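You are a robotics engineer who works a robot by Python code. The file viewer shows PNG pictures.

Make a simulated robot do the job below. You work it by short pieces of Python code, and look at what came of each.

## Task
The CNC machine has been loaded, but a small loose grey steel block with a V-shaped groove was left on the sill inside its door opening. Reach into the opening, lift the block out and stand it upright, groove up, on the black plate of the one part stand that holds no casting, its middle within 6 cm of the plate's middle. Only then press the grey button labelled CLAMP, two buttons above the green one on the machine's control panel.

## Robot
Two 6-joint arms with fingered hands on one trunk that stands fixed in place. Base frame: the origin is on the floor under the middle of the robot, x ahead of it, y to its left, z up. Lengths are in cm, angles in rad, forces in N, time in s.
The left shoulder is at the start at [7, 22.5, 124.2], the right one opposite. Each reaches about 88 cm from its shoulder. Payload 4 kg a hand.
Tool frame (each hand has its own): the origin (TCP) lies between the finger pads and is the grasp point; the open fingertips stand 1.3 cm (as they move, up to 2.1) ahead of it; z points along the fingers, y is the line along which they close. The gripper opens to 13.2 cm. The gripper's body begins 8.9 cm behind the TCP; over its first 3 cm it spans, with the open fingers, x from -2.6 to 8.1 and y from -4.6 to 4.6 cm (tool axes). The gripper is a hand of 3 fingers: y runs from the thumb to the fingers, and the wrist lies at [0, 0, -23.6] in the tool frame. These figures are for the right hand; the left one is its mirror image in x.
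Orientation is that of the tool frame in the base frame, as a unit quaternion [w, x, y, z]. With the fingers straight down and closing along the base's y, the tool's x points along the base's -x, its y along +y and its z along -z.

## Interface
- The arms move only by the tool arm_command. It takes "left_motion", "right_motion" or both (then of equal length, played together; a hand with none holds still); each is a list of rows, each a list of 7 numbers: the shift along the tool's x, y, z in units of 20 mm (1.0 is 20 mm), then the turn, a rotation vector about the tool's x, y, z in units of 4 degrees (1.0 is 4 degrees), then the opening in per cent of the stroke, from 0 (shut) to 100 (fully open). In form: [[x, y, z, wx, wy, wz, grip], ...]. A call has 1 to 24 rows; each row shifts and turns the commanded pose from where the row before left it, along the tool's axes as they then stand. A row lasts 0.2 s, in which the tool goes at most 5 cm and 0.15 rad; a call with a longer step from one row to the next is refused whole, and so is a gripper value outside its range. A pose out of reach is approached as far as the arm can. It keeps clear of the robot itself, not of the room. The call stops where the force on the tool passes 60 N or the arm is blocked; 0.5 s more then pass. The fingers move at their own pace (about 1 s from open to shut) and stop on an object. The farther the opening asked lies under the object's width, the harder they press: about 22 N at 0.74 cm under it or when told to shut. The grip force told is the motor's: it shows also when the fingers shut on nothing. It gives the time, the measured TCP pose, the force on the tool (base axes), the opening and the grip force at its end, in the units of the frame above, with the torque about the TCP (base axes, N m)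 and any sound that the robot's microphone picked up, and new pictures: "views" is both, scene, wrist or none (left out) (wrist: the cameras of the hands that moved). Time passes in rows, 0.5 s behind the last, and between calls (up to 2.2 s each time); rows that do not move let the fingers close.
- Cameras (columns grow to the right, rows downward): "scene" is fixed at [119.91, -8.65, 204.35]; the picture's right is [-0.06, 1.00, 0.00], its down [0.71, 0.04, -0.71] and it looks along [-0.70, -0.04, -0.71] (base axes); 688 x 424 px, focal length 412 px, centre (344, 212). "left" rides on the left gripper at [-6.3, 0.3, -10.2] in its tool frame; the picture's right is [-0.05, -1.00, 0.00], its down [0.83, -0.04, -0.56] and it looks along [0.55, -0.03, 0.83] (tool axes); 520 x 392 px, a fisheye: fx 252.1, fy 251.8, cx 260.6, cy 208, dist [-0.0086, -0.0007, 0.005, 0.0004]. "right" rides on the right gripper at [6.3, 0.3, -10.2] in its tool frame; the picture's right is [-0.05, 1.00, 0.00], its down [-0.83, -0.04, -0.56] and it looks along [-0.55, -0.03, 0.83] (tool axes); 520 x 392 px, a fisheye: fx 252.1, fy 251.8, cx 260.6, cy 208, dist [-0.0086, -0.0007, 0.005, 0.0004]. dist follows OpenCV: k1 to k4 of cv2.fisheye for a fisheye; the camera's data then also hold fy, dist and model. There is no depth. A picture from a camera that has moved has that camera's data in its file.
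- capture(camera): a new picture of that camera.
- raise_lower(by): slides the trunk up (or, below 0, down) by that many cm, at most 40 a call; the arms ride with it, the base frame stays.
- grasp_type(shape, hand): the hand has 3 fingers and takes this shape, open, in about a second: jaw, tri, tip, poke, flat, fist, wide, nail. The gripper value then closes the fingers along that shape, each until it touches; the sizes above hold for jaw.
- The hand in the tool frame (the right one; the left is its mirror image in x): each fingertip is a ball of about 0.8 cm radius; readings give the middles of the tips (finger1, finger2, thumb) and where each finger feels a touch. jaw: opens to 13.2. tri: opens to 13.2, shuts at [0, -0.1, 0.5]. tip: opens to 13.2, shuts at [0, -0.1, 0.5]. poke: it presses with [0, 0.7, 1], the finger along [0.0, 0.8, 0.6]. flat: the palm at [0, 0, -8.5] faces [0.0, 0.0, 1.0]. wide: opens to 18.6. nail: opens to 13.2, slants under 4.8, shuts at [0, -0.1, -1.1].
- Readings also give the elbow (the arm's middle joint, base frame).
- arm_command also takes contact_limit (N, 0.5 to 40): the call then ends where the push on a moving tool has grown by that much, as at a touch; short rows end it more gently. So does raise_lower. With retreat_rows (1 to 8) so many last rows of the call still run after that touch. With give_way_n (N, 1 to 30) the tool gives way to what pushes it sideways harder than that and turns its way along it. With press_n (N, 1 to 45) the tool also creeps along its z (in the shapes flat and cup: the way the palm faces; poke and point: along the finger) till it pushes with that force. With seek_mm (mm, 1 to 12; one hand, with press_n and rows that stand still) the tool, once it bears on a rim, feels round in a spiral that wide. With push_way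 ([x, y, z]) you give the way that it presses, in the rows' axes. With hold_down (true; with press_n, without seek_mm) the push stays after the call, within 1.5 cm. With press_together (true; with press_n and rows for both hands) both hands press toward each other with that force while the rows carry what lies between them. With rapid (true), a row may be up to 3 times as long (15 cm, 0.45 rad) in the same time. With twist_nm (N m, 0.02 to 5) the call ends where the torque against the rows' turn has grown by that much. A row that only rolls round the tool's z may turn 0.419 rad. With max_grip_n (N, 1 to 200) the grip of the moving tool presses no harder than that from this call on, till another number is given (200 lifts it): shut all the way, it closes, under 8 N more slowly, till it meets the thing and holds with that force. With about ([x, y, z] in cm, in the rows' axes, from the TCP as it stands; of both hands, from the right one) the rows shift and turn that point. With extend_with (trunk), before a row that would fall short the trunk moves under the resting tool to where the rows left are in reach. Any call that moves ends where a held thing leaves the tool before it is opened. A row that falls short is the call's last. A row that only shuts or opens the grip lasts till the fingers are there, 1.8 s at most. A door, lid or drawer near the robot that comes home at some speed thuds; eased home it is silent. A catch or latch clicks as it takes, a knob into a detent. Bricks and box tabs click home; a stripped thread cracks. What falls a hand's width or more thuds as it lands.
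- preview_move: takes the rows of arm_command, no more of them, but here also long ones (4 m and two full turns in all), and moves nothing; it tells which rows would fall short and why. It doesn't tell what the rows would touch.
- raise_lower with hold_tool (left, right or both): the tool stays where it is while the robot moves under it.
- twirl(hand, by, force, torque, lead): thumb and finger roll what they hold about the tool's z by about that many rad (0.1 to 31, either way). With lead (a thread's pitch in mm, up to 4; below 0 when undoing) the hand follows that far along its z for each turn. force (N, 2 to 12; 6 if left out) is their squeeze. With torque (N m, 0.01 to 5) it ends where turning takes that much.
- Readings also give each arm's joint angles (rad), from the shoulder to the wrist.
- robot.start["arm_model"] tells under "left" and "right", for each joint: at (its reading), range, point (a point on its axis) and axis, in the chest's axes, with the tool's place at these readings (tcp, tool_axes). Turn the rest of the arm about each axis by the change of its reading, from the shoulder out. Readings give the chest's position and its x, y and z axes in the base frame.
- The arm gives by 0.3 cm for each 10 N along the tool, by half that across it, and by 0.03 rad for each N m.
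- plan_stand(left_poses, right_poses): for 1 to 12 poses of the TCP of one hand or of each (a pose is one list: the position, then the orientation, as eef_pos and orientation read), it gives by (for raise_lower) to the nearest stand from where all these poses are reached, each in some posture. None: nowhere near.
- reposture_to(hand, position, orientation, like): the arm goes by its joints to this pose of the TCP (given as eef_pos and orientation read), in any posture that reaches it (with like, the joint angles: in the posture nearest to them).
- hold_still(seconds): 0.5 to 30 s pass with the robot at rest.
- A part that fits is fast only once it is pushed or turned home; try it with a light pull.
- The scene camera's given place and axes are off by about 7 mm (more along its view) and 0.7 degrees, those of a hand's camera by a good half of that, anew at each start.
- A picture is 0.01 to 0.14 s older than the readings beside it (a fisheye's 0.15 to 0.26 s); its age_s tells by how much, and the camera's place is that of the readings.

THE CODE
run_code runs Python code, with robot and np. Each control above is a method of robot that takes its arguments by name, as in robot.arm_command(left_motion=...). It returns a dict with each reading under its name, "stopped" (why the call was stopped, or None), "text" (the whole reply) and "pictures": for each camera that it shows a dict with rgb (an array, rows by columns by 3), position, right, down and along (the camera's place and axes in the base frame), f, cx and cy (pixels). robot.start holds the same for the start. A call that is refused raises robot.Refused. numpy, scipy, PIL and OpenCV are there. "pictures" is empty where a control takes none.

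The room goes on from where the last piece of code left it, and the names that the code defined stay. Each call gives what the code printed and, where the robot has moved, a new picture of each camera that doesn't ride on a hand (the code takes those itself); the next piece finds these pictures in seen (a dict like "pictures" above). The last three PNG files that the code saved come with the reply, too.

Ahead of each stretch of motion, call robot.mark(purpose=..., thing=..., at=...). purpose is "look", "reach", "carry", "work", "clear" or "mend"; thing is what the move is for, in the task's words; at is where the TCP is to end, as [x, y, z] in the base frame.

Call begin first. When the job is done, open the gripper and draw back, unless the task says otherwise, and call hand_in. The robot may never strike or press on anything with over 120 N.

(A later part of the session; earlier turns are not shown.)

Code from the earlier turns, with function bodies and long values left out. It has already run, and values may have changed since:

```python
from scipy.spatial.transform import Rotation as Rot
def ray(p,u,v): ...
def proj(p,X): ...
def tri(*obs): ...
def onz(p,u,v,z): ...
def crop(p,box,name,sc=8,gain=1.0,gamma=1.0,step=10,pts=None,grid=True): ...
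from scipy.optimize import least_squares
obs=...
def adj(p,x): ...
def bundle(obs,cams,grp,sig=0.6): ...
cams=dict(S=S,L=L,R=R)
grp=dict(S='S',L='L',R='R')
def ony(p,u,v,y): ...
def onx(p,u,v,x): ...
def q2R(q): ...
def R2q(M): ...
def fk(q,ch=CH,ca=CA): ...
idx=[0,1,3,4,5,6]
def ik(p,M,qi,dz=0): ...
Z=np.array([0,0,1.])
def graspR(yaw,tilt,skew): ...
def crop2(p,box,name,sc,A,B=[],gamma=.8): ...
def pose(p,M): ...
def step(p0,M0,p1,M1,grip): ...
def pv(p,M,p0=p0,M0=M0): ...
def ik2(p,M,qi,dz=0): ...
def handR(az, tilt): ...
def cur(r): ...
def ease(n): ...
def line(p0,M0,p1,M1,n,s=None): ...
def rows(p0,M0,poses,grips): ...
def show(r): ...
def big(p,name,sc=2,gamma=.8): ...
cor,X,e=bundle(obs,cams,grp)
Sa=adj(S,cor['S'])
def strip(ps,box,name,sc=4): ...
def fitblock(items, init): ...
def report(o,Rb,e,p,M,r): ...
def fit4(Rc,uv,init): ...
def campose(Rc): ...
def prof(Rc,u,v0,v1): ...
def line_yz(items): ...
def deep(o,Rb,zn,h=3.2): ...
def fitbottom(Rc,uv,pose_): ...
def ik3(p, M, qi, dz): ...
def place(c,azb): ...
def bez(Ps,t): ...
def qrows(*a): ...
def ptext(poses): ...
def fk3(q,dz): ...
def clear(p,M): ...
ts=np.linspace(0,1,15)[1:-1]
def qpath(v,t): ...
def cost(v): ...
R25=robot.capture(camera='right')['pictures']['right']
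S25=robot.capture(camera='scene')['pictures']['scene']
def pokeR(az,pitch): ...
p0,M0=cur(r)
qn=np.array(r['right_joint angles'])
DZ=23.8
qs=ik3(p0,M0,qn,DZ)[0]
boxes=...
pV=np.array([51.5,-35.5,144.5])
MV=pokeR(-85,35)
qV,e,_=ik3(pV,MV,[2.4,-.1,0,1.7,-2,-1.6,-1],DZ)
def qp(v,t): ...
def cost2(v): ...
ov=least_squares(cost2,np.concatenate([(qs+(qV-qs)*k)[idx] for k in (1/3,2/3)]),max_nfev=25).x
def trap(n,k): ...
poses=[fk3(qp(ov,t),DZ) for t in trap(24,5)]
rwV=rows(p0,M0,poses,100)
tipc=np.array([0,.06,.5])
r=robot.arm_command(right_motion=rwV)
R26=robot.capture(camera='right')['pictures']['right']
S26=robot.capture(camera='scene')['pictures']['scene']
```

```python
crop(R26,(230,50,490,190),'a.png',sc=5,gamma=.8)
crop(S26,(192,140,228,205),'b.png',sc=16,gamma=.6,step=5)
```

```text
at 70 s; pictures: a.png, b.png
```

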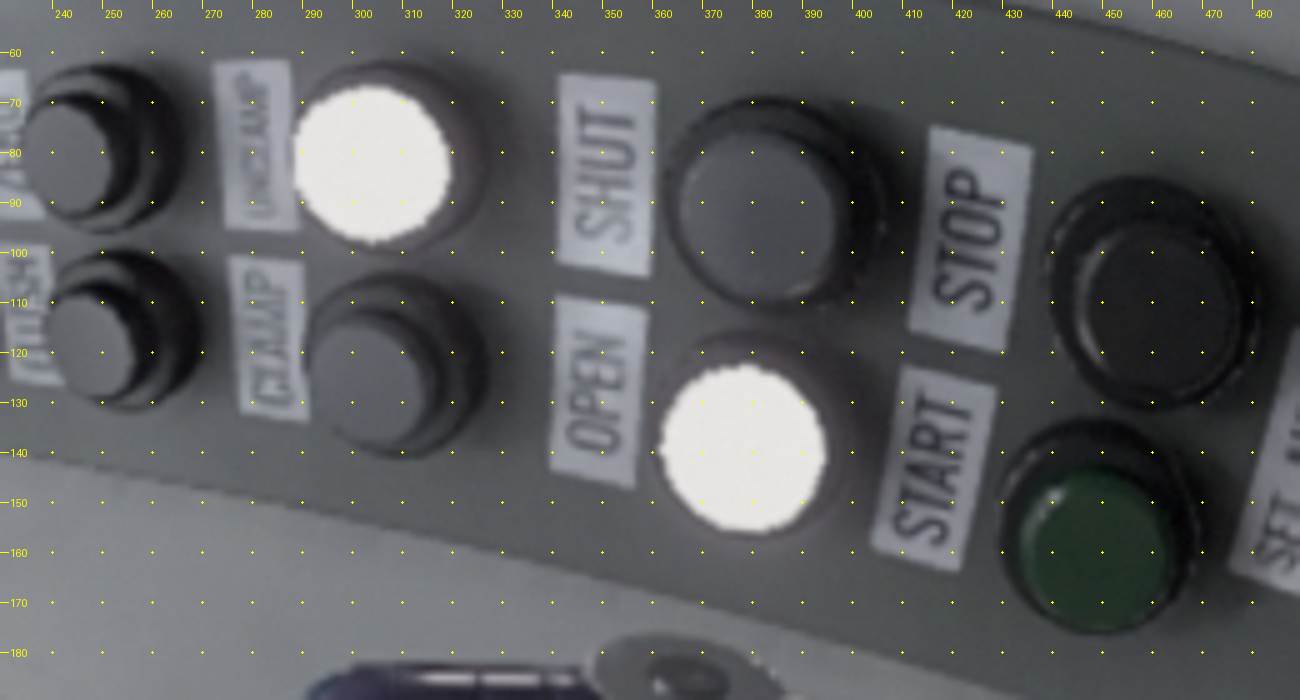

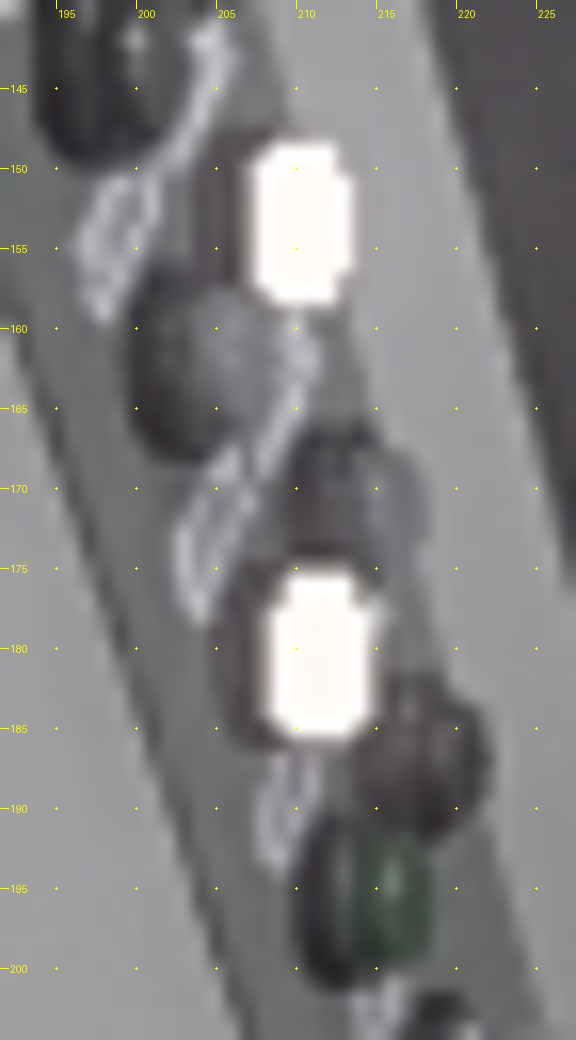

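```python
obs['B_unclamp']=dict(S=(210.4,153.5),R26=(303.8,82.3));obs['B_open']=dict(S=(211.5,180.5),R26=(378.3,139.3))
obs['B_start']=dict(S=(216.2,196),R26=(448.3,159));obs['B_clamp']=dict(S=(206.3,162.3),R26=(303,125.2))
obs['B_yel']=dict(S=(194,122),R26=(205,114));obs['B_estop']=dict(S=(201,78),R26=(132,108))
cams['R26']=R26;grp['R26']='R'
cor2,X2,e=bundle(obs,cams,grp)
print(e,{g:(c[:3].round(2),np.degrees(c[3:]).round(2)) for g,c in cor2.items()})
for n_,x in X2.items():
    if n_[:2]=='B_' or n_[:3]=='pan': print(n_,x.round(2),tri((Sa,*obs[n_]['S']),(adj(R26,cor['R']),*obs[n_]['R26'])) if 'R26' in obs[n_] else '')
p0,M0=cur(r);qn=np.array(r['right_joint angles'])
Bc=X2['B_clamp'];th=np.array([.04,-7.5,.41]);nrm=np.array([0,-1.,0])
def thumbR(roll,gam,pit):
    # roll: direction of the fingers from the thumb on the panel, 0 = +x, 90 = down
    u=np.array([np.cos(np.radians(roll)),0,-np.sin(np.radians(roll))])
    M=np.stack([np.cross(u,nrm),u,nrm],1)
    return M@Rot.from_rotvec([0,-np.radians(pit),0]).as_matrix()@Rot.from_rotvec([-np.radians(gam),0,0]).as_matrix()
for roll in (30,45):
  for gam in (8,14):
    for pit in (10,20,30):
        M=thumbR(roll,gam,pit);ends=[(Bc-nrm*(.8+d)-M@th,M) for d in (3.5,0,-.7)]
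        p=ends[1][0]
        print(roll,gam,pit,'z',M[:,2].round(2),'tcp',p.round(1),'f',[(p+M@np.array(k)).round(1) for k in ([1.2,7.4,.5],[-1.2,7.4,.5])],ik3(*ends[0],qn,DZ)[0].round(2),ptext(ends)[:70])
```

```text
0.3222847122164643 {'L': (array([ 0.09,  0.09, -0.08]), array([0.01, 0.06, 0.18])), 'R': (array([-0.65,  0.05,  0.04]), array([-0.03,  1.11,  0.  ])), 'S': (array([-0.11,  0.18,  0.44]), array([-0.54,  0.15, -0.5 ]))}
pan_s [ 44.64 -44.6  107.69] 
pan_l [ 53.85 -44.66 107.78] 
B_unclamp [ 47.59 -43.31 146.48] (array([ 47.58, -43.23, 146.47]), [0.03, 0.03])
B_open [ 50.79 -43.34 141.08] (array([ 50.74, -43.24, 141.11]), [0.07, 0.07])
B_start [ 50.81 -43.29 136.19] (array([ 50.76, -43.19, 136.25]), [0.06, 0.06])
B_clamp [ 50.81 -43.24 146.6 ] (array([ 50.79, -43.16, 146.57]), [0.0, 0.0])
B_yel [ 50.83 -43.36 156.86] (array([ 50.78, -43.29, 156.86]), [0.07, 0.07])
B_estop [ 49.18 -40.37 165.6 ] (array([ 49.13, -40.28, 165.63]), [0.14, 0.14])
30 8 10 z [ 0.21 -0.98  0.08] tcp [ 57.1 -41.  142.7] f [array([ 62.9, -40.7, 137.9]), array([ 64. , -40.3, 140. ])] [ 2.75 -0.28  0.    1.75 -1.48 -1.39  0.07] row 1 (row 1: the arm would meet the robot's body; short by 5.2 cm and
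30 8 20 z [ 0.29 -0.93  0.22] tcp [ 57.  -41.1 142.5] f [array([ 62.7, -41. , 137.7]), array([ 63.8, -40.2, 139.6])] [ 2.74 -0.28  0.    1.88 -1.68 -1.42  0.22] row 1 (row 1: the arm would meet the robot's body; short by 4.8 cm and
30 8 30 z [ 0.37 -0.86  0.36] tcp [ 56.8 -41.2 142.3] f [array([ 62.6, -41.3, 137.5]), array([ 63.6, -40.1, 139.3])] [ 2.71 -0.23  0.    1.99 -1.9  -1.52  0.34] every row is in reach
30 14 10 z [ 0.29 -0.96  0.02] tcp [ 56.9 -40.3 142.7] f [array([ 62.5, -39.2, 137.8]), array([ 63.7, -38.8, 139.9])] [ 2.83 -0.31  0.    1.83 -1.46 -1.26  0.07] row 1 (row 1: the arm would meet the robot's body; short by 5.5 cm and
30 14 20 z [ 0.38 -0.91  0.17] tcp [ 56.7 -40.4 142.4] f [array([ 62.2, -39.5, 137.4]), array([ 63.3, -38.7, 139.3])] [ 2.83 -0.32  0.    1.96 -1.67 -1.28  0.22] row 1 (row 1: the arm would meet the robot's body; short by 5.4 cm and
30 14 30 z [ 0.45 -0.84  0.3 ] tcp [ 56.5 -40.5 142.1] f [array([ 62., -40., 137.]), array([ 63. , -38.8, 138.8])] [ 2.8  -0.28  0.    2.08 -1.9  -1.39  0.36] row 1 (row 1: the arm would meet the robot's body; short by 5.3 cm and
45 8 10 z [ 0.22 -0.98  0.02] tcp [ 55.9 -41.  141.2] f [array([ 60.2, -40.7, 135.1]), array([ 61.9, -40.3, 136.8])] [ 2.79 -0.3   0.    1.82 -1.43 -1.33 -0.16] row 1 (row 1: the arm would meet the robot's body; short by 5.4 cm and
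45 8 20 z [ 0.34 -0.93  0.14] tcp [ 55.7 -41.1 141.1] f [array([ 60. , -41. , 134.9]), array([ 61.6, -40.2, 136.5])] [ 2.81 -0.31  0.    1.97 -1.63 -1.3  -0.01] row 1 (row 1: the arm would meet the robot's body; short by 5.4 cm and
45 8 30 z [ 0.45 -0.86  0.25] tcp [ 55.5 -41.2 140.9] f [array([ 59.8, -41.3, 134.7]), array([ 61.3, -40.1, 136.2])] [ 2.82 -0.28  0.    2.11 -1.87 -1.35  0.14] row 1 (row 1: the arm would meet the robot's body; short by 5.4 cm and
45 14 10 z [ 0.29 -0.96 -0.05] tcp [ 55.6 -40.3 141.3] f [array([ 59.8, -39.2, 135.1]), array([ 61.5, -38.8, 136.8])] [ 2.87 -0.33  0.    1.87 -1.38 -1.2  -0.21] row 1, 2, 3 (row 1: the arm would meet the robot's body; short by 5.3 
45 14 20 z [ 0.41 -0.91  0.06] tcp [ 55.4 -40.4 141. ] f [array([ 59.4, -39.5, 134.7]), array([ 61. , -38.7, 136.3])] [ 2.9  -0.35  0.    2.03 -1.6  -1.15 -0.04] row 1, 2, 3 (row 1: the arm would meet the robot's body; short by 5.2 
45 14 30 z [ 0.51 -0.84  0.17] tcp [ 55.1 -40.5 140.8] f [array([ 59.1, -40. , 134.4]), array([ 60.6, -38.8, 135.9])] [ 2.91 -0.32  0.    2.17 -1.86 -1.19  0.13] row 1, 2, 3 (row 1: the arm would meet the robot's body; short by 5.3
at 70 s; pictures: scene
```

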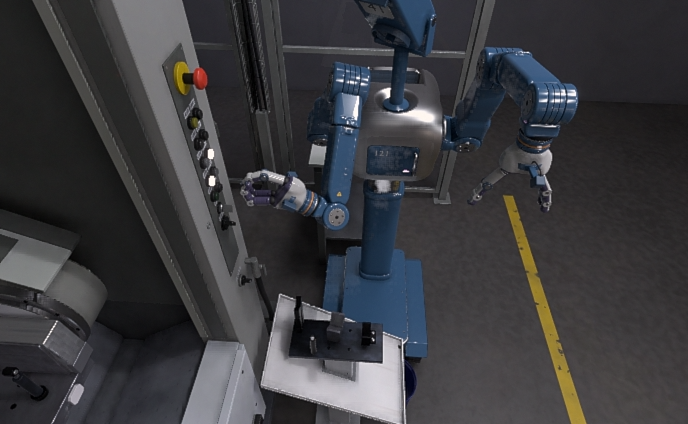

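```python
for roll in (15,25):
  for gam in (0,4):
    for pit in (18,24,28):
        M=thumbR(roll,gam,pit);ends=[(Bc-nrm*(.8+d)-M@th,M) for d in (3.5,0,-.7)]
        p=ends[1][0];path=line(p0,M0,*ends[0],10)
        qs_=[ik3(*x,qn,DZ)[0] for x in path[1::2]]
        print(roll,gam,pit,'tcp',p.round(1),'f',[(p+M@np.array(k)).round(1) for k in ([1.2,7.4,.5],[8.1,0,-8.9])],qs_[-1].round(2),'minJ2',min(q[1] for q in qs_).round(3),ptext(path+ends[1:])[:70])
```

```text
15 0 18 tcp [ 58.  -42.  144.6] f [array([ 64.9, -42.9, 141.7]), array([ 55.3, -36.1, 134.5])] [ 2.59 -0.19  0.    1.63 -1.67 -1.67  0.35] minJ2 -0.26 every row is in reach
15 0 24 tcp [ 58.  -42.1 144.5] f [array([ 64.9, -43. , 141.8]), array([ 55.2, -37.2, 133.9])] [ 2.56 -0.17  0.    1.68 -1.78 -1.73  0.41] minJ2 -0.258 every row is in reach
15 0 28 tcp [ 58.  -42.1 144.5] f [array([ 64.9, -43.1, 141.8]), array([ 55.1, -38. , 133.6])] [ 2.55 -0.16  0.    1.7  -1.85 -1.77  0.44] minJ2 -0.257 every row is in reach
15 4 18 tcp [ 57.9 -41.5 144.4] f [array([ 64.8, -41.9, 141.4]), array([ 54.6, -35.6, 134.5])] [ 2.64 -0.22  0.    1.7  -1.67 -1.6   0.37] minJ2 -0.266 every row is in reach
15 4 24 tcp [ 57.9 -41.6 144.3] f [array([ 64.8, -42. , 141.4]), array([ 54.5, -36.8, 133.9])] [ 2.61 -0.2   0.    1.75 -1.78 -1.66  0.43] minJ2 -0.265 every row is in reach
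15 4 28 tcp [ 57.9 -41.6 144.3] f [array([ 64.8, -42.1, 141.3]), array([ 54.4, -37.6, 133.5])] [ 2.59 -0.18  0.    1.78 -1.86 -1.71  0.47] minJ2 -0.263 every row is in reach
25 0 18 tcp [ 57.6 -42.  143.4] f [array([ 63.9, -42.9, 139.3]), array([ 53.2, -36.1, 133.9])] [ 2.62 -0.21  0.    1.71 -1.67 -1.62  0.24] minJ2 -0.265 every row is in reach
25 0 24 tcp [ 57.6 -42.1 143.3] f [array([ 63.9, -43. , 139.4]), array([ 52.9, -37.2, 133.3])] [ 2.6  -0.19  0.    1.77 -1.78 -1.66  0.31] minJ2 -0.264 every row is in reach
25 0 28 tcp [ 57.5 -42.1 143.3] f [array([ 63.9, -43.1, 139.4]), array([ 52.8, -38. , 133. ])] [ 2.59 -0.17  0.    1.81 -1.86 -1.7   0.34] minJ2 -0.263 every row is in reach
25 4 18 tcp [ 57.5 -41.5 143.2] f [array([ 63.7, -41.9, 139.1]), array([ 52.5, -35.6, 134. ])] [ 2.67 -0.24  0.    1.77 -1.66 -1.53  0.25] minJ2 -0.271 every row is in reach
25 4 24 tcp [ 57.4 -41.6 143.1] f [array([ 63.7, -42. , 139. ]), array([ 52.2, -36.8, 133.4])] [ 2.65 -0.22  0.    1.83 -1.77 -1.58  0.32] minJ2 -0.27 every row is in reach
25 4 28 tcp [ 57.4 -41.6 143.1] f [array([ 63.7, -42.1, 139. ]), array([ 52. , -37.6, 133.1])] [ 2.64 -0.2   0.    1.87 -1.86 -1.63  0.36] minJ2 -0.269 every row is in reach
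at 70 s; pictures: scene
```

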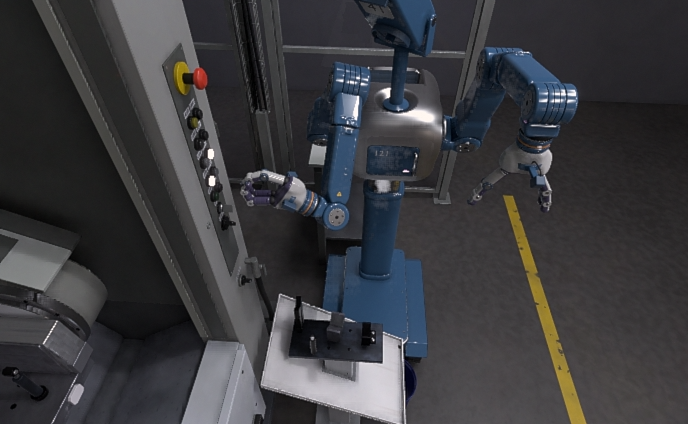

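```python
MT=thumbR(18,5,20);pT=Bc-nrm*(.8+4.0)-MT@th
path=line(p0,M0,pT,MT,14);t=ptext(path+[(pT+nrm*4.7,MT)]);print(t);assert 'every' in t
robot.mark(purpose='reach',thing='grey button labelled CLAMP',at=[float(v) for v in pT+nrm*4])
r=robot.arm_command(right_motion=rows(p0,M0,path,100));show(r)
r=robot.grasp_type(shape='jaw',hand='right');show(r)
R27=robot.capture(camera='right')['pictures']['right'];S27=robot.capture(camera='scene')['pictures']['scene']
p0,M0=cur(r);tw=p0+M0@np.array(r['right_fingertips'][2]);print('thumb',tw.round(2),'button',Bc.round(2))
R27a=adj(R27,cor2['R']);S27a=adj(S27,cor2['S'])
crop(R27,(0,60,300,330),'a.png',sc=4,gamma=.7,pts=[proj(R27a,tw),proj(R27a,Bc)]);crop(S27,(185,125,290,220),'c.png',sc=9,gamma=.7,pts=[proj(S27a,tw),proj(S27a,Bc)])
print(proj(R27a,tw),proj(R27a,Bc))
```

```text
every row is in reach
n 14 max step cm 0.72 rad 0.138
stopped None
time_s 73.7
right_eef_pos [57.89, -37.28, 143.89]
right_orientation [-0.524, -0.287, -0.519, 0.611]
right_contact_force [0.2, 0.5, 0.3]
right_ft_torque [0.0, -0.03, -0.01]
right_opening 0.0
right_gripper_force 0.1
right_fingertips [[1.21, 1.61, -2.14], [-1.2, 1.63, -2.07], [-0.01, 2.74, -1.69]]
right_joint angles [2.663, -0.253, 0.0, 1.773, -1.682, -1.564, 0.375]
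right_elbow [24.03, -14.45, 155.2]
chest position [2.47, 0.12, 128.96]
chest axes [[0.9998, 0.0, -0.0191], [0.0, 1.0, 0.0], [0.0191, 0.0, 0.9998]]
[]
stopped None
time_s 74.6
right_eef_pos [57.9, -37.27, 143.89]
right_orientation [-0.524, -0.287, -0.519, 0.611]
right_contact_force [-0.2, 0.1, 0.0]
right_ft_torque [0.01, 0.0, -0.01]
right_opening 13.04
right_gripper_force 0.0
right_fingertips [[1.2, 7.31, 0.41], [-1.25, 7.14, 0.61], [-0.07, -7.04, 0.59]]
right_joint angles [2.663, -0.253, 0.0, 1.773, -1.682, -1.564, 0.375]
right_elbow [24.03, -14.45, 155.2]
chest position [2.48, 0.12, 128.96]
chest axes [[0.9998, 0.0, -0.0191], [0.0, 1.0, 0.0], [0.0191, 0.0, 0.9998]]
[]
thumb [ 51.43 -38.42 146.48] button [ 50.81 -43.24 146.6 ]
[138.88892156 201.95900604] [144.52869697 145.77513863]
at 75 s; pictures: scene, a.png, c.png
```

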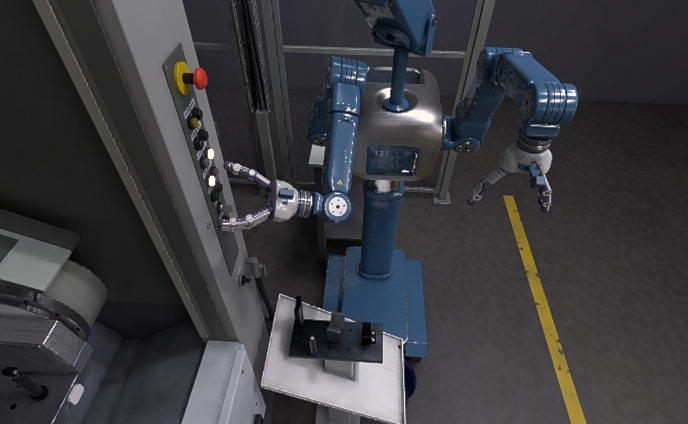

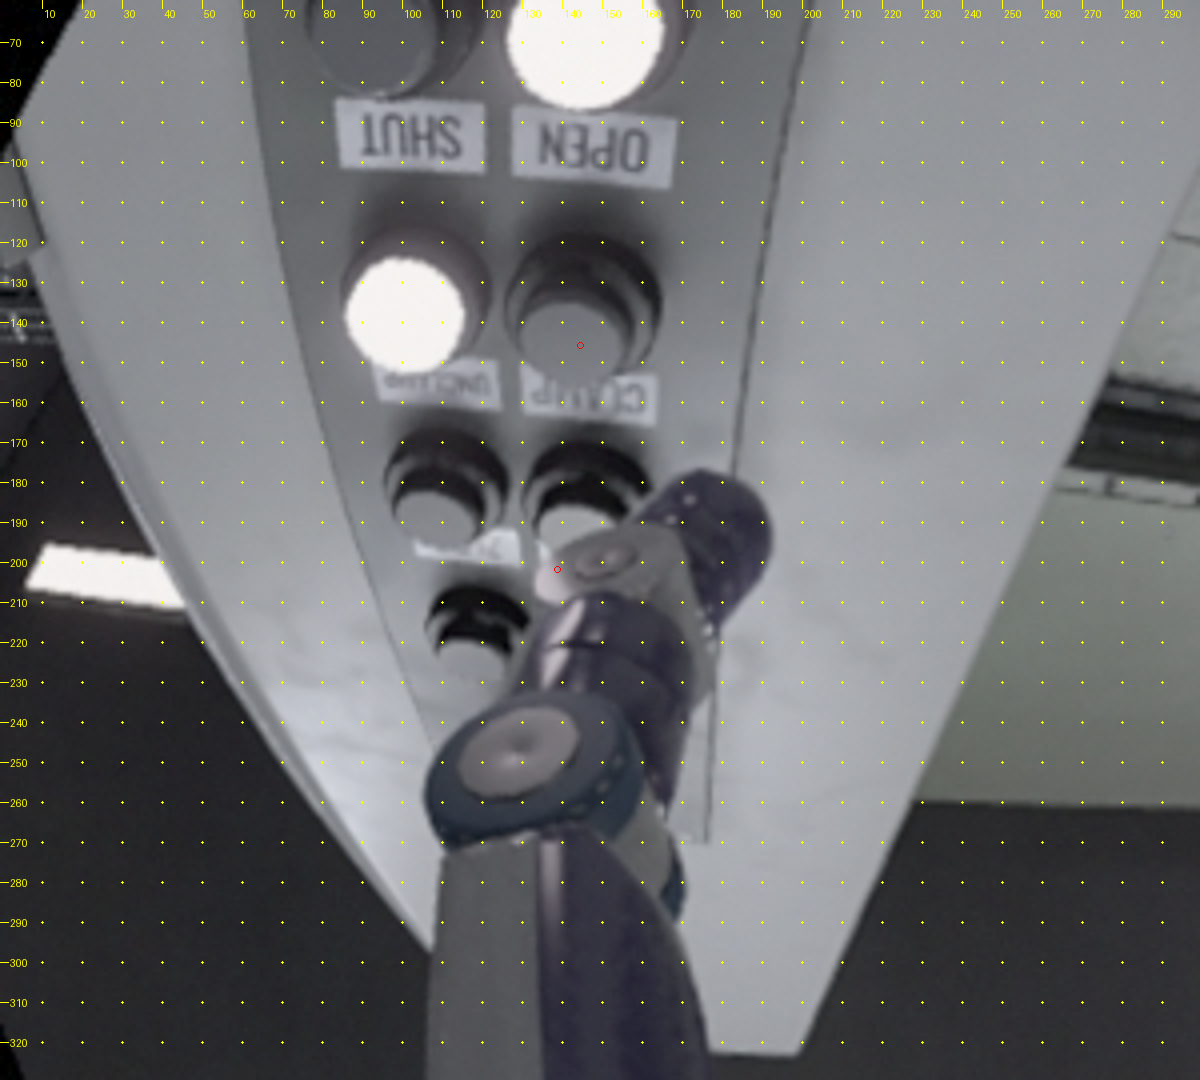

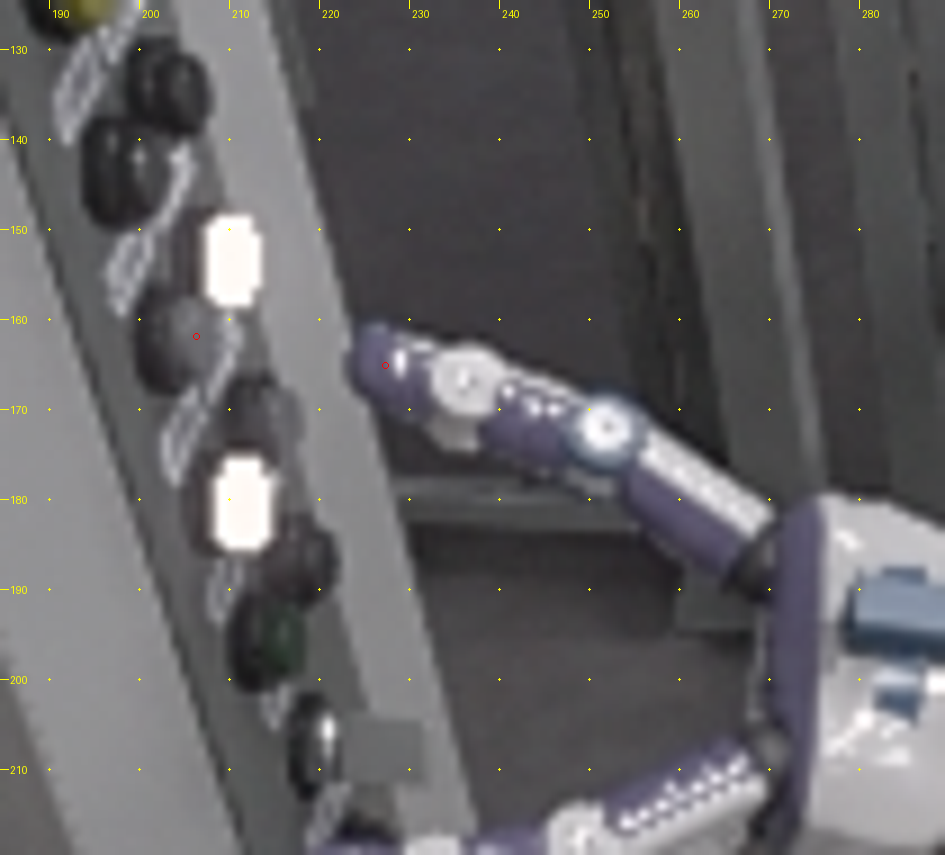

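```python
rr=robot.capture(camera='right');R28=rr['pictures']['right'];S28=robot.capture(camera='scene')['pictures']['scene']
tw=p0+M0@th;print(tw.round(2),Bc.round(2))
R28a=adj(R28,cor2['R'])
crop(R28,(60,90,220,260),'a.png',sc=6,gamma=.7,pts=[proj(R28a,tw),proj(R28a,Bc)]);crop(S28,(190,135,260,195),'c.png',sc=12,gamma=.7,pts=[proj(S27a,tw),proj(S27a,Bc)])
print(tri((R28a,143,145.3),(adj(R26,cor2['R']),303,125.2),(S27a,206.3,162.3)))
```

```text
[ 50.93 -38.33 146.48] [ 50.81 -43.24 146.6 ]
(array([ 50.78, -43.22, 146.54]), [0.07, 0.05, 0.08])
at 75 s; pictures: a.png, c.png
```

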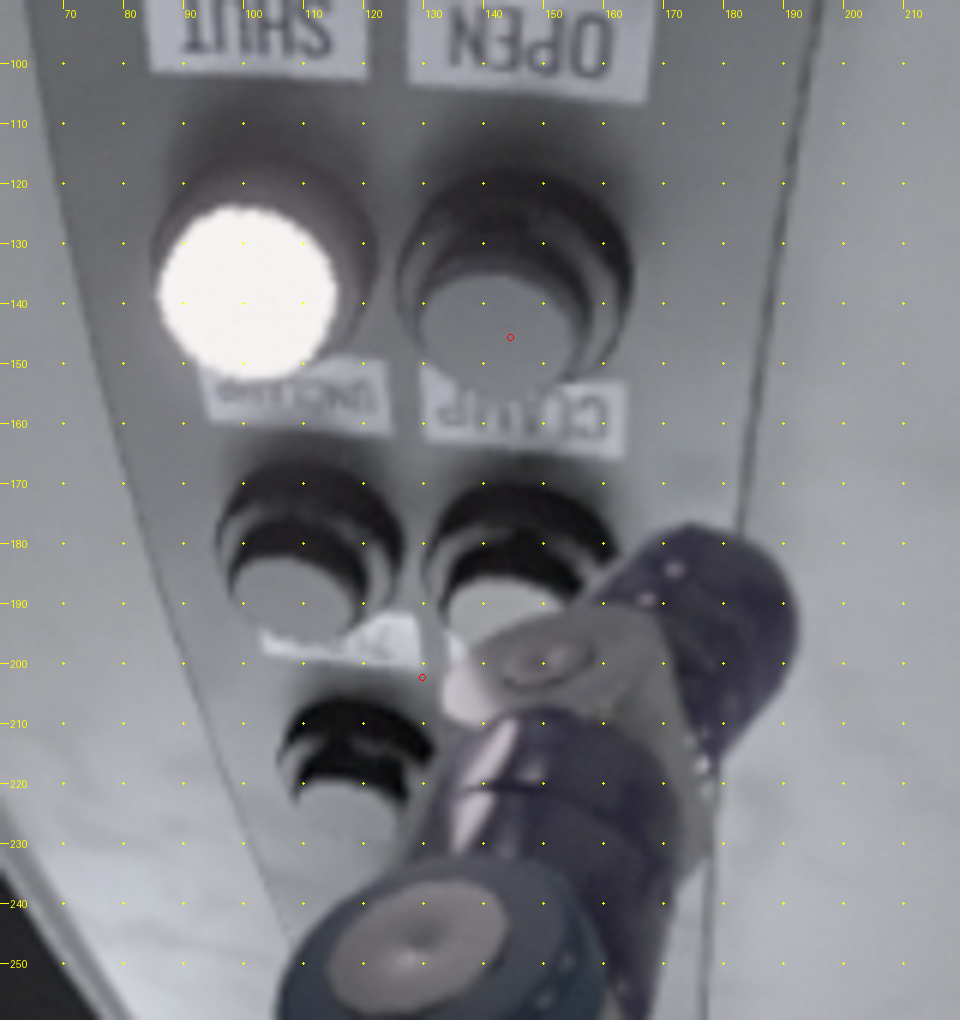

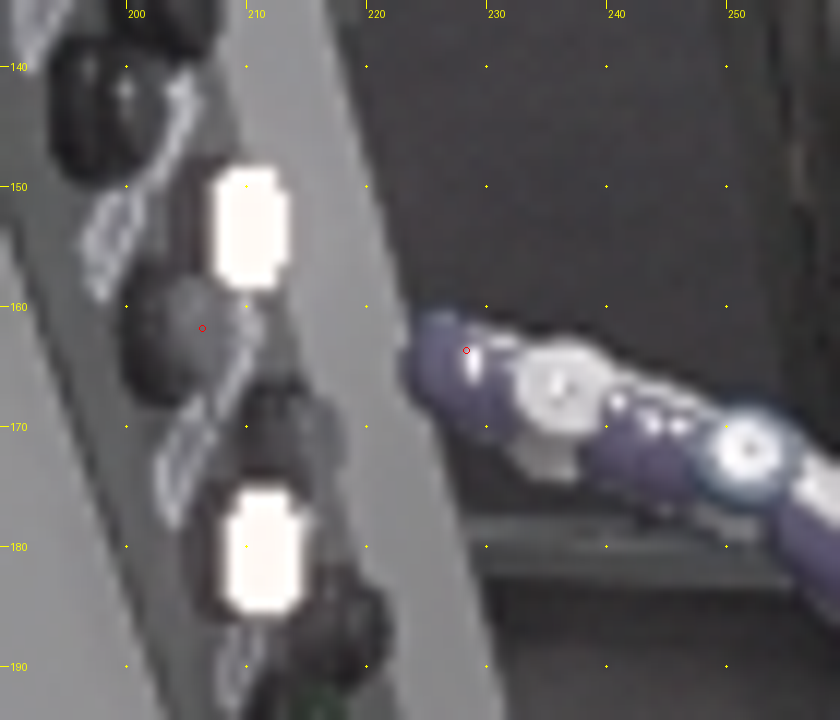

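```python
Bc=np.array([50.79,-43.22,146.56])
p1=Bc-nrm*(.8+1.5)-M0@th
robot.mark(purpose='reach',thing='grey button labelled CLAMP',at=[float(v) for v in p1+nrm*1.5])
r=robot.arm_command(right_motion=rows(p0,M0,line(p0,M0,p1,M0,5),100));show(r)
p0,M0=cur(r);tw=p0+M0@np.array(r['right_fingertips'][2]);print('thumb',tw.round(2),'button',Bc.round(2))
R29=robot.capture(camera='right')['pictures']['right'];S29=robot.capture(camera='scene')['pictures']['scene']
R29a=adj(R29,cor2['R'])
crop(R29,(40,100,220,280),'a.png',sc=6,gamma=.7,pts=[proj(R29a,tw),proj(R29a,Bc)]);crop(S29,(190,135,260,195),'c.png',sc=12,gamma=.7,pts=[proj(S27a,tw),proj(S27a,Bc)])
```

```text
n 5 max step cm 0.77 rad 0.0
stopped None
time_s 76.0
right_eef_pos [57.74, -40.03, 143.83]
right_orientation [-0.524, -0.287, -0.519, 0.611]
right_contact_force [-0.5, 0.2, -0.4]
right_ft_torque [-0.01, 0.0, 0.03]
right_opening 13.13
right_gripper_force 0.0
right_fingertips [[1.2, 7.38, 0.52], [-1.17, 7.32, 0.51], [0.02, -7.48, 0.38]]
right_joint angles [2.667, -0.166, 0.0, 1.792, -1.768, -1.583, 0.391]
right_elbow [24.21, -17.35, 155.93]
chest position [2.48, 0.11, 128.96]
chest axes [[0.9998, 0.0, -0.0191], [0.0, 1.0, 0.0001], [0.0191, -0.0001, 0.9998]]
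[]
thumb [ 50.79 -41.05 146.42] button [ 50.79 -43.22 146.56]
at 76 s; pictures: scene, a.png, c.png
```

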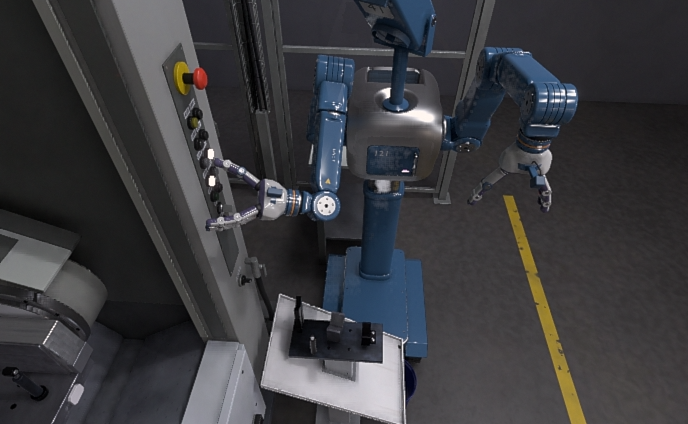

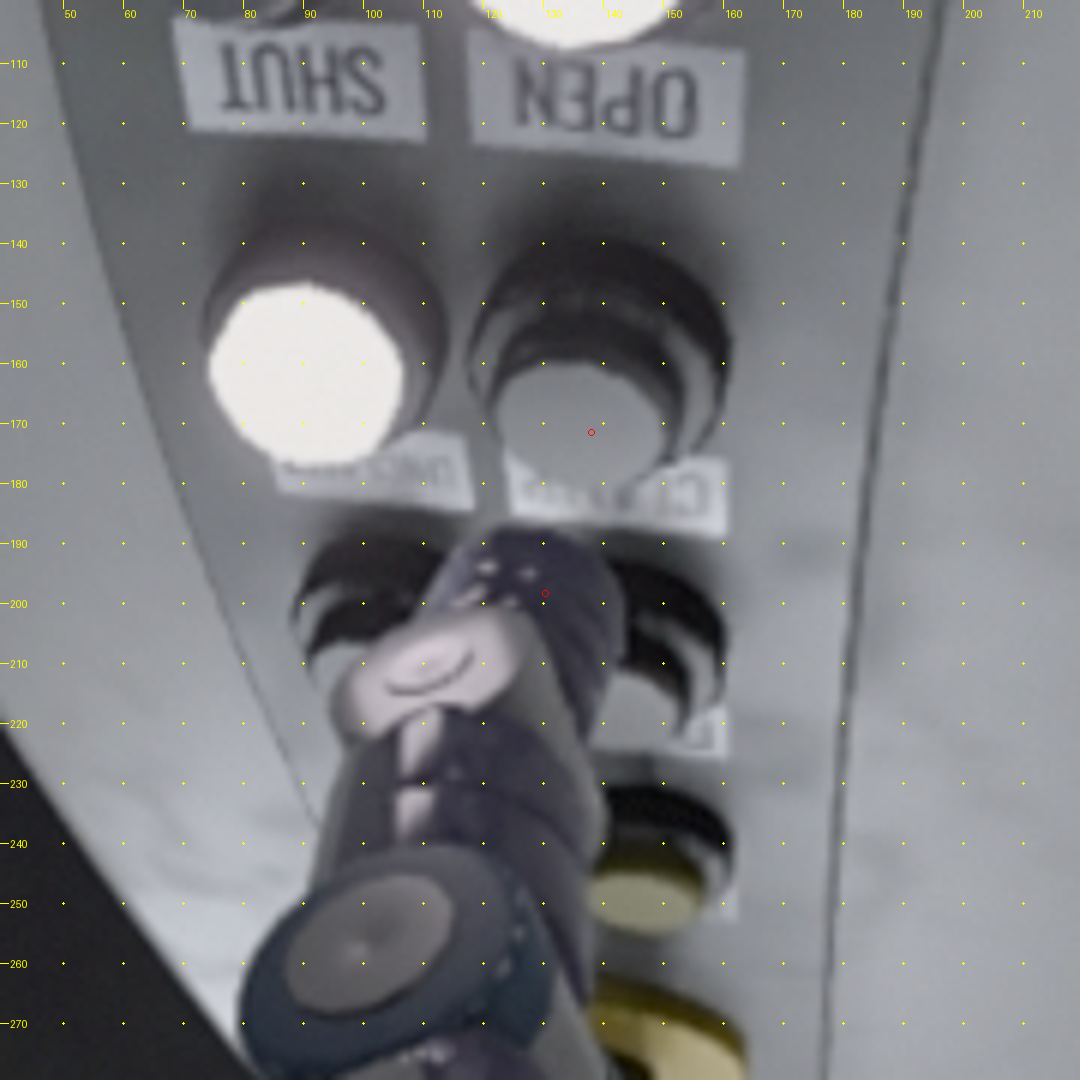

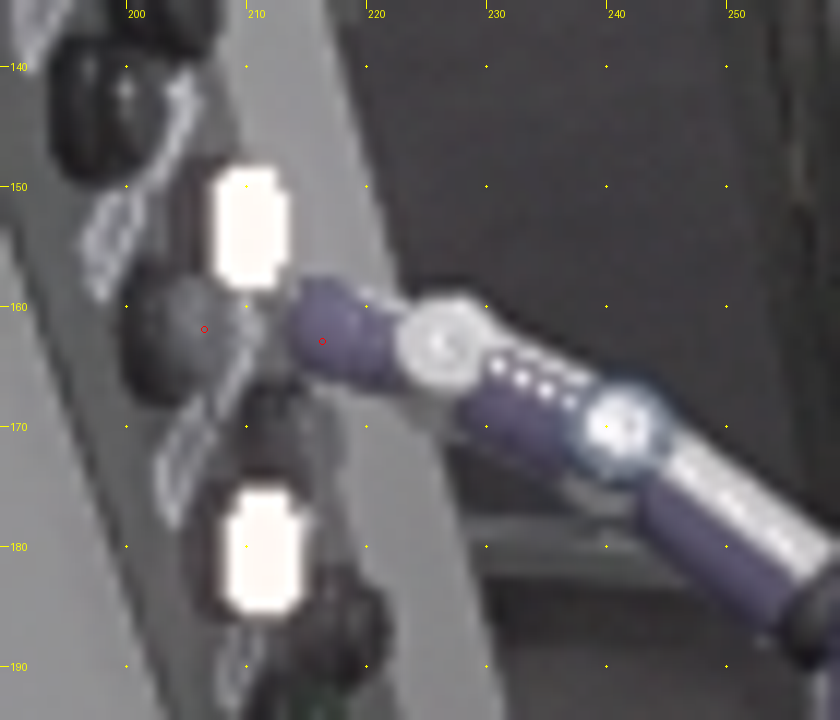

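```python
robot.mark(purpose='work',thing='grey button labelled CLAMP',at=[float(v) for v in p0+nrm*1.9])
ds=[.5,1.0]+[1.0+.2*i for i in range(1,10)]
rw=rows(p0,M0,[(p0+nrm*d+[0,0,.1],M0) for d in ds],100)
back=[[float(v) for v in M0.T@(-nrm*d)/2]+[0,0,0,100] for d in (.8,1.2,1.0)]
r=robot.arm_command(right_motion=rw+back,contact_limit=11,retreat_rows=3);print('\n'.join(l for l in r['text'].split('\n') if not l.startswith('left')))
R30=robot.capture(camera='right')['pictures']['right'];S30=robot.capture(camera='scene')['pictures']['scene']
big(R30,'a.png',gamma=.7);crop(S30,(180,105,260,215),'c.png',sc=8,gamma=.7,grid=False)
```

```text
n 11 max step cm 0.51 rad 0.0
time_s: 79.8
right_eef_pos: [57.64, -40.03, 143.92]
right_orientation: [-0.522, -0.286, -0.521, 0.612]
right_contact_force: [-0.3, -0.2, -0.9]
right_ft_torque: [-0.02, -0.02, 0.03]
right_opening: 13.19
right_gripper_force: 0.1
right_shape: jaw
right_fingertips: [[1.2, 7.38, 0.52], [-1.17, 7.32, 0.51], [0.02, -7.48, 0.38]]
right_joint angles: [2.669, -0.161, 0.0, 1.796, -1.77, -1.585, 0.386]
right_elbow: [24.12, -17.13, 156.06]
right joints allow a turn about the tool's z of: [2.618, -3.316]
a touch in row 12; it went on from row 13
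trunk travel left (down, up): [-82.4, 1.6]
chest position: [2.49, 0.09, 128.96]
chest axes: [[0.9998, 0.0, -0.0192], [0.0, 1.0, 0.0002], [0.0192, -0.0002, 0.9998]]
heard: click
at 80 s; pictures: scene, a.png, c.png
```

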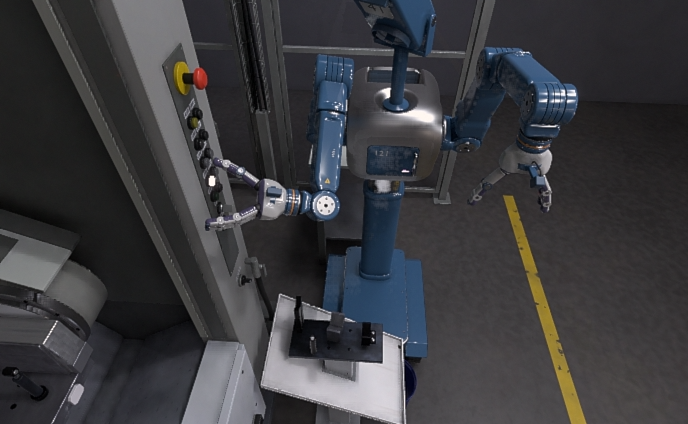

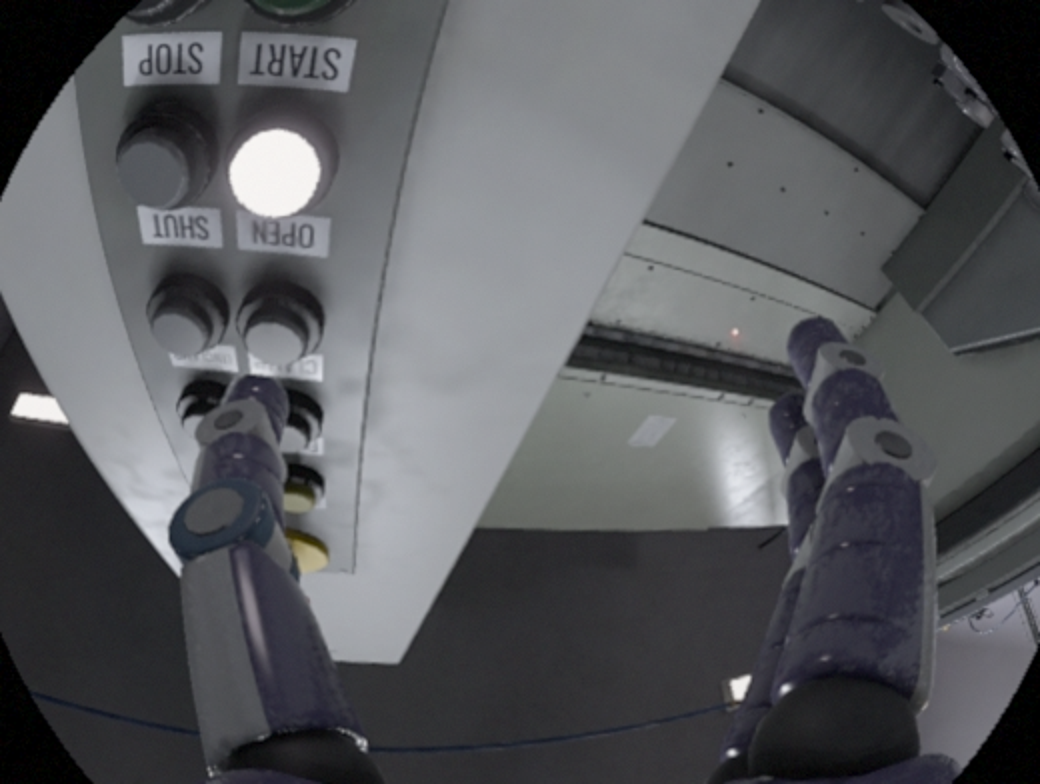

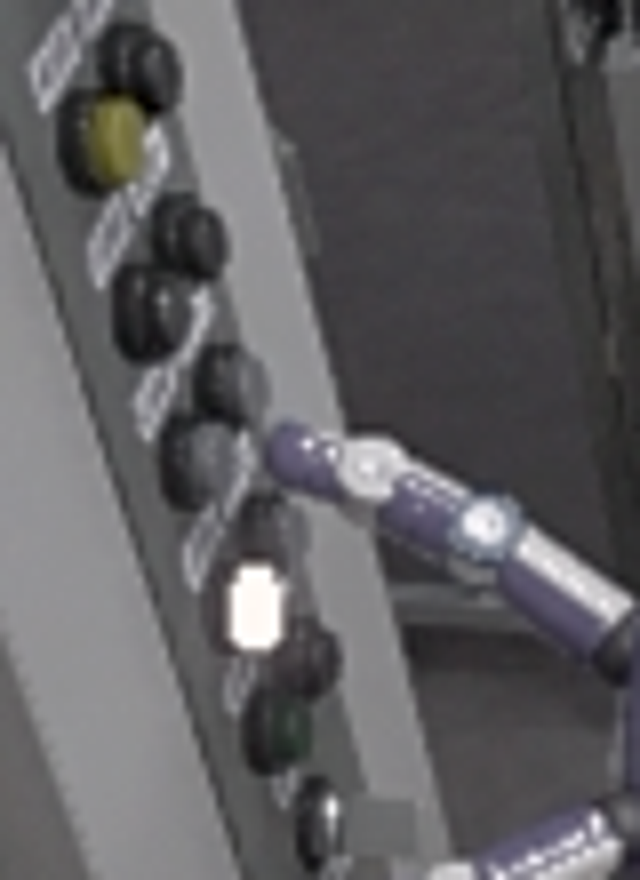

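```python
p0,M0=cur(r);qn=np.array(r['right_joint angles'])
Me=Rot.from_rotvec([0,0,np.radians(38)]).as_matrix()@M0
pe=(p0-23.6*M0[:,2])+[0,.5,-3]+23.6*Me[:,2]
path=line(p0,M0,pe,Me,9)
print(pe.round(1),[ (p+M@th).round(1) for p,M in path[::2]],[ik3(*x,qn,DZ)[0].round(2) for x in path[::4]])
t=ptext(path);print(t);assert 'every' in t
robot.mark(purpose='clear',thing='grey button labelled CLAMP',at=[float(v) for v in pe])
r=robot.arm_command(right_motion=rows(p0,M0,path,100));show(r)
r=robot.hold_still(seconds=2);print([l for l in r['text'].split('\n') if 'heard' in l])
R31=robot.capture(camera='right')['pictures']['right'];S31=robot.capture(camera='scene')['pictures']['scene'];L31=robot.capture(camera='left')['pictures']['left']
big(S31,'a.png',gamma=.75);big(R31,'b.png',gamma=.75);crop(L31,(315,60,435,145),'c.png',sc=8,gamma=.6,grid=False)
```

```text
[ 70.3 -32.  140.9] [array([ 51.1, -41. , 146.4]), array([ 54.2, -40.2, 145.8]), array([ 59. , -39. , 144.8]), array([ 63.4, -37.7, 143.9]), array([ 65.4, -37.1, 143.5])] [array([ 2.66, -0.17,  0.  ,  1.78, -1.78, -1.57,  0.39]), array([ 2.64, -0.21,  0.  ,  1.81, -2.  , -1.34,  0.57]), array([ 2.6 , -0.18,  0.  ,  1.79, -2.27, -1.23,  0.73])]
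every row is in reach
n 9 max step cm 2.53 rad 0.11
stopped None
time_s 81.9
right_eef_pos [70.42, -32.09, 141.02]
right_orientation [0.693, 0.1, 0.585, -0.41]
right_contact_force [-0.2, -0.4, 0.5]
right_ft_torque [0.04, -0.02, -0.04]
right_opening 13.19
right_gripper_force 0.0
right_fingertips [[1.2, 7.38, 0.52], [-1.17, 7.32, 0.51], [0.02, -7.48, 0.38]]
right_joint angles [2.615, -0.185, 0.0, 1.812, -2.265, -1.229, 0.74]
right_elbow [25.54, -16.7, 154.81]
chest position [2.49, 0.12, 128.96]
chest axes [[0.9998, 0.0, -0.0192], [0.0, 1.0, 0.0], [0.0192, 0.0, 0.9998]]
[]
[]
at 84 s; pictures: scene, a.png, b.png, c.png
```

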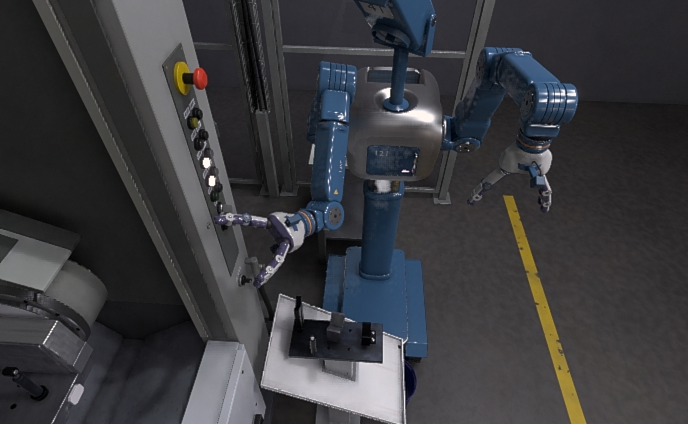

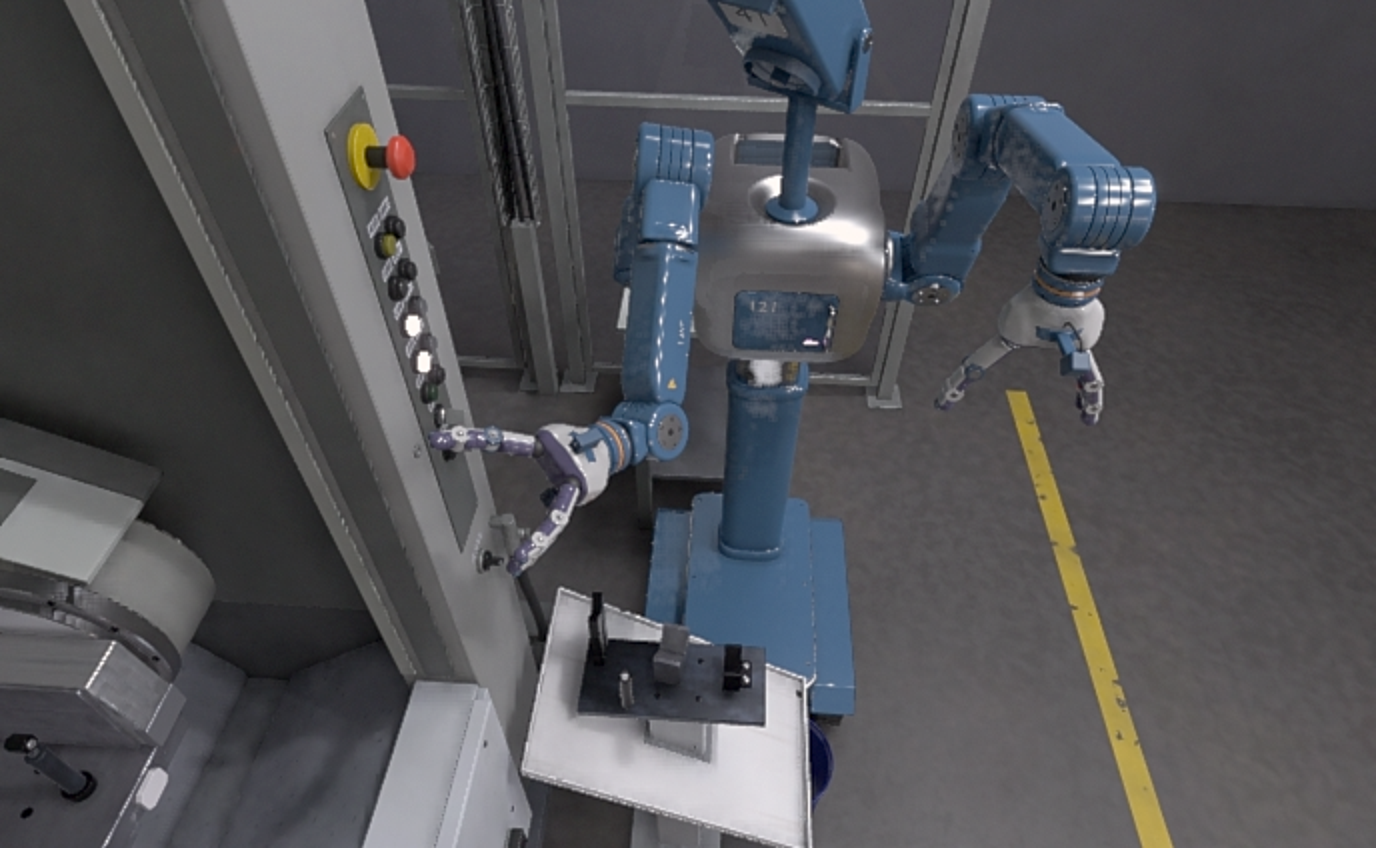

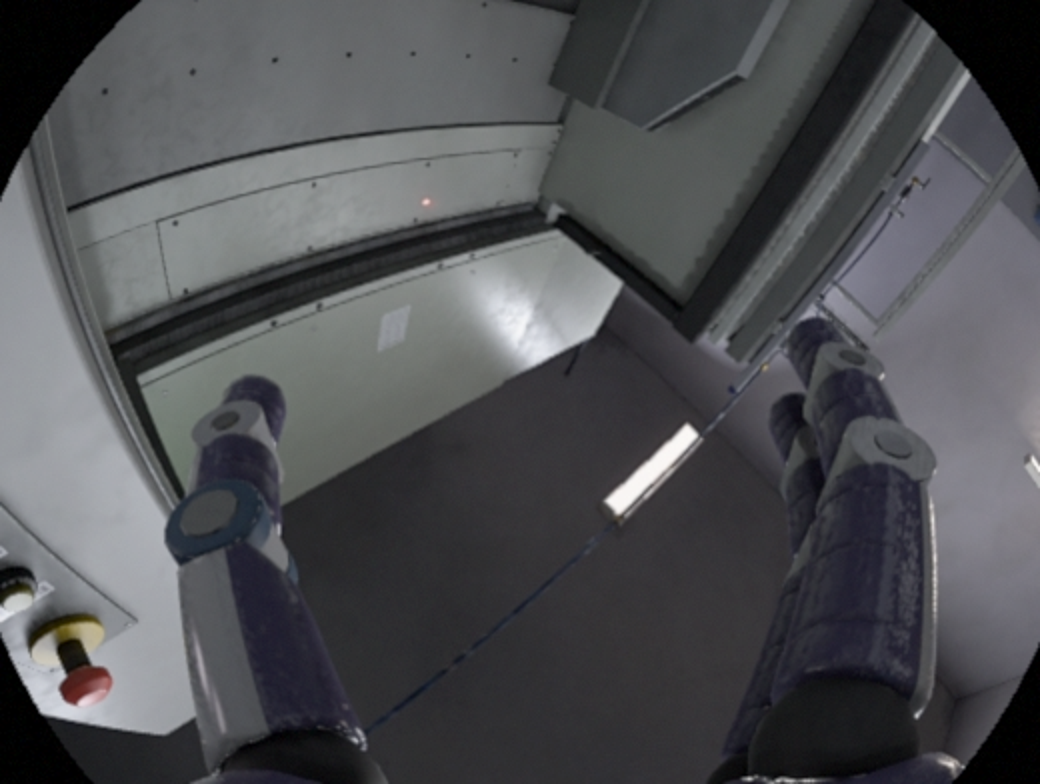

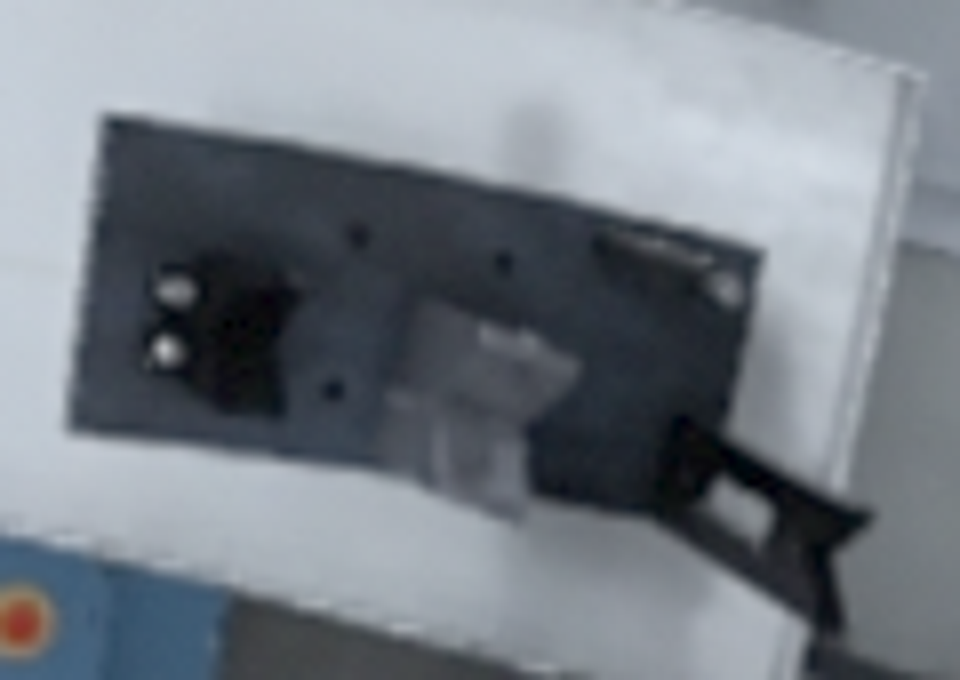

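Request:
hand_in()

```text
Handed in.
```

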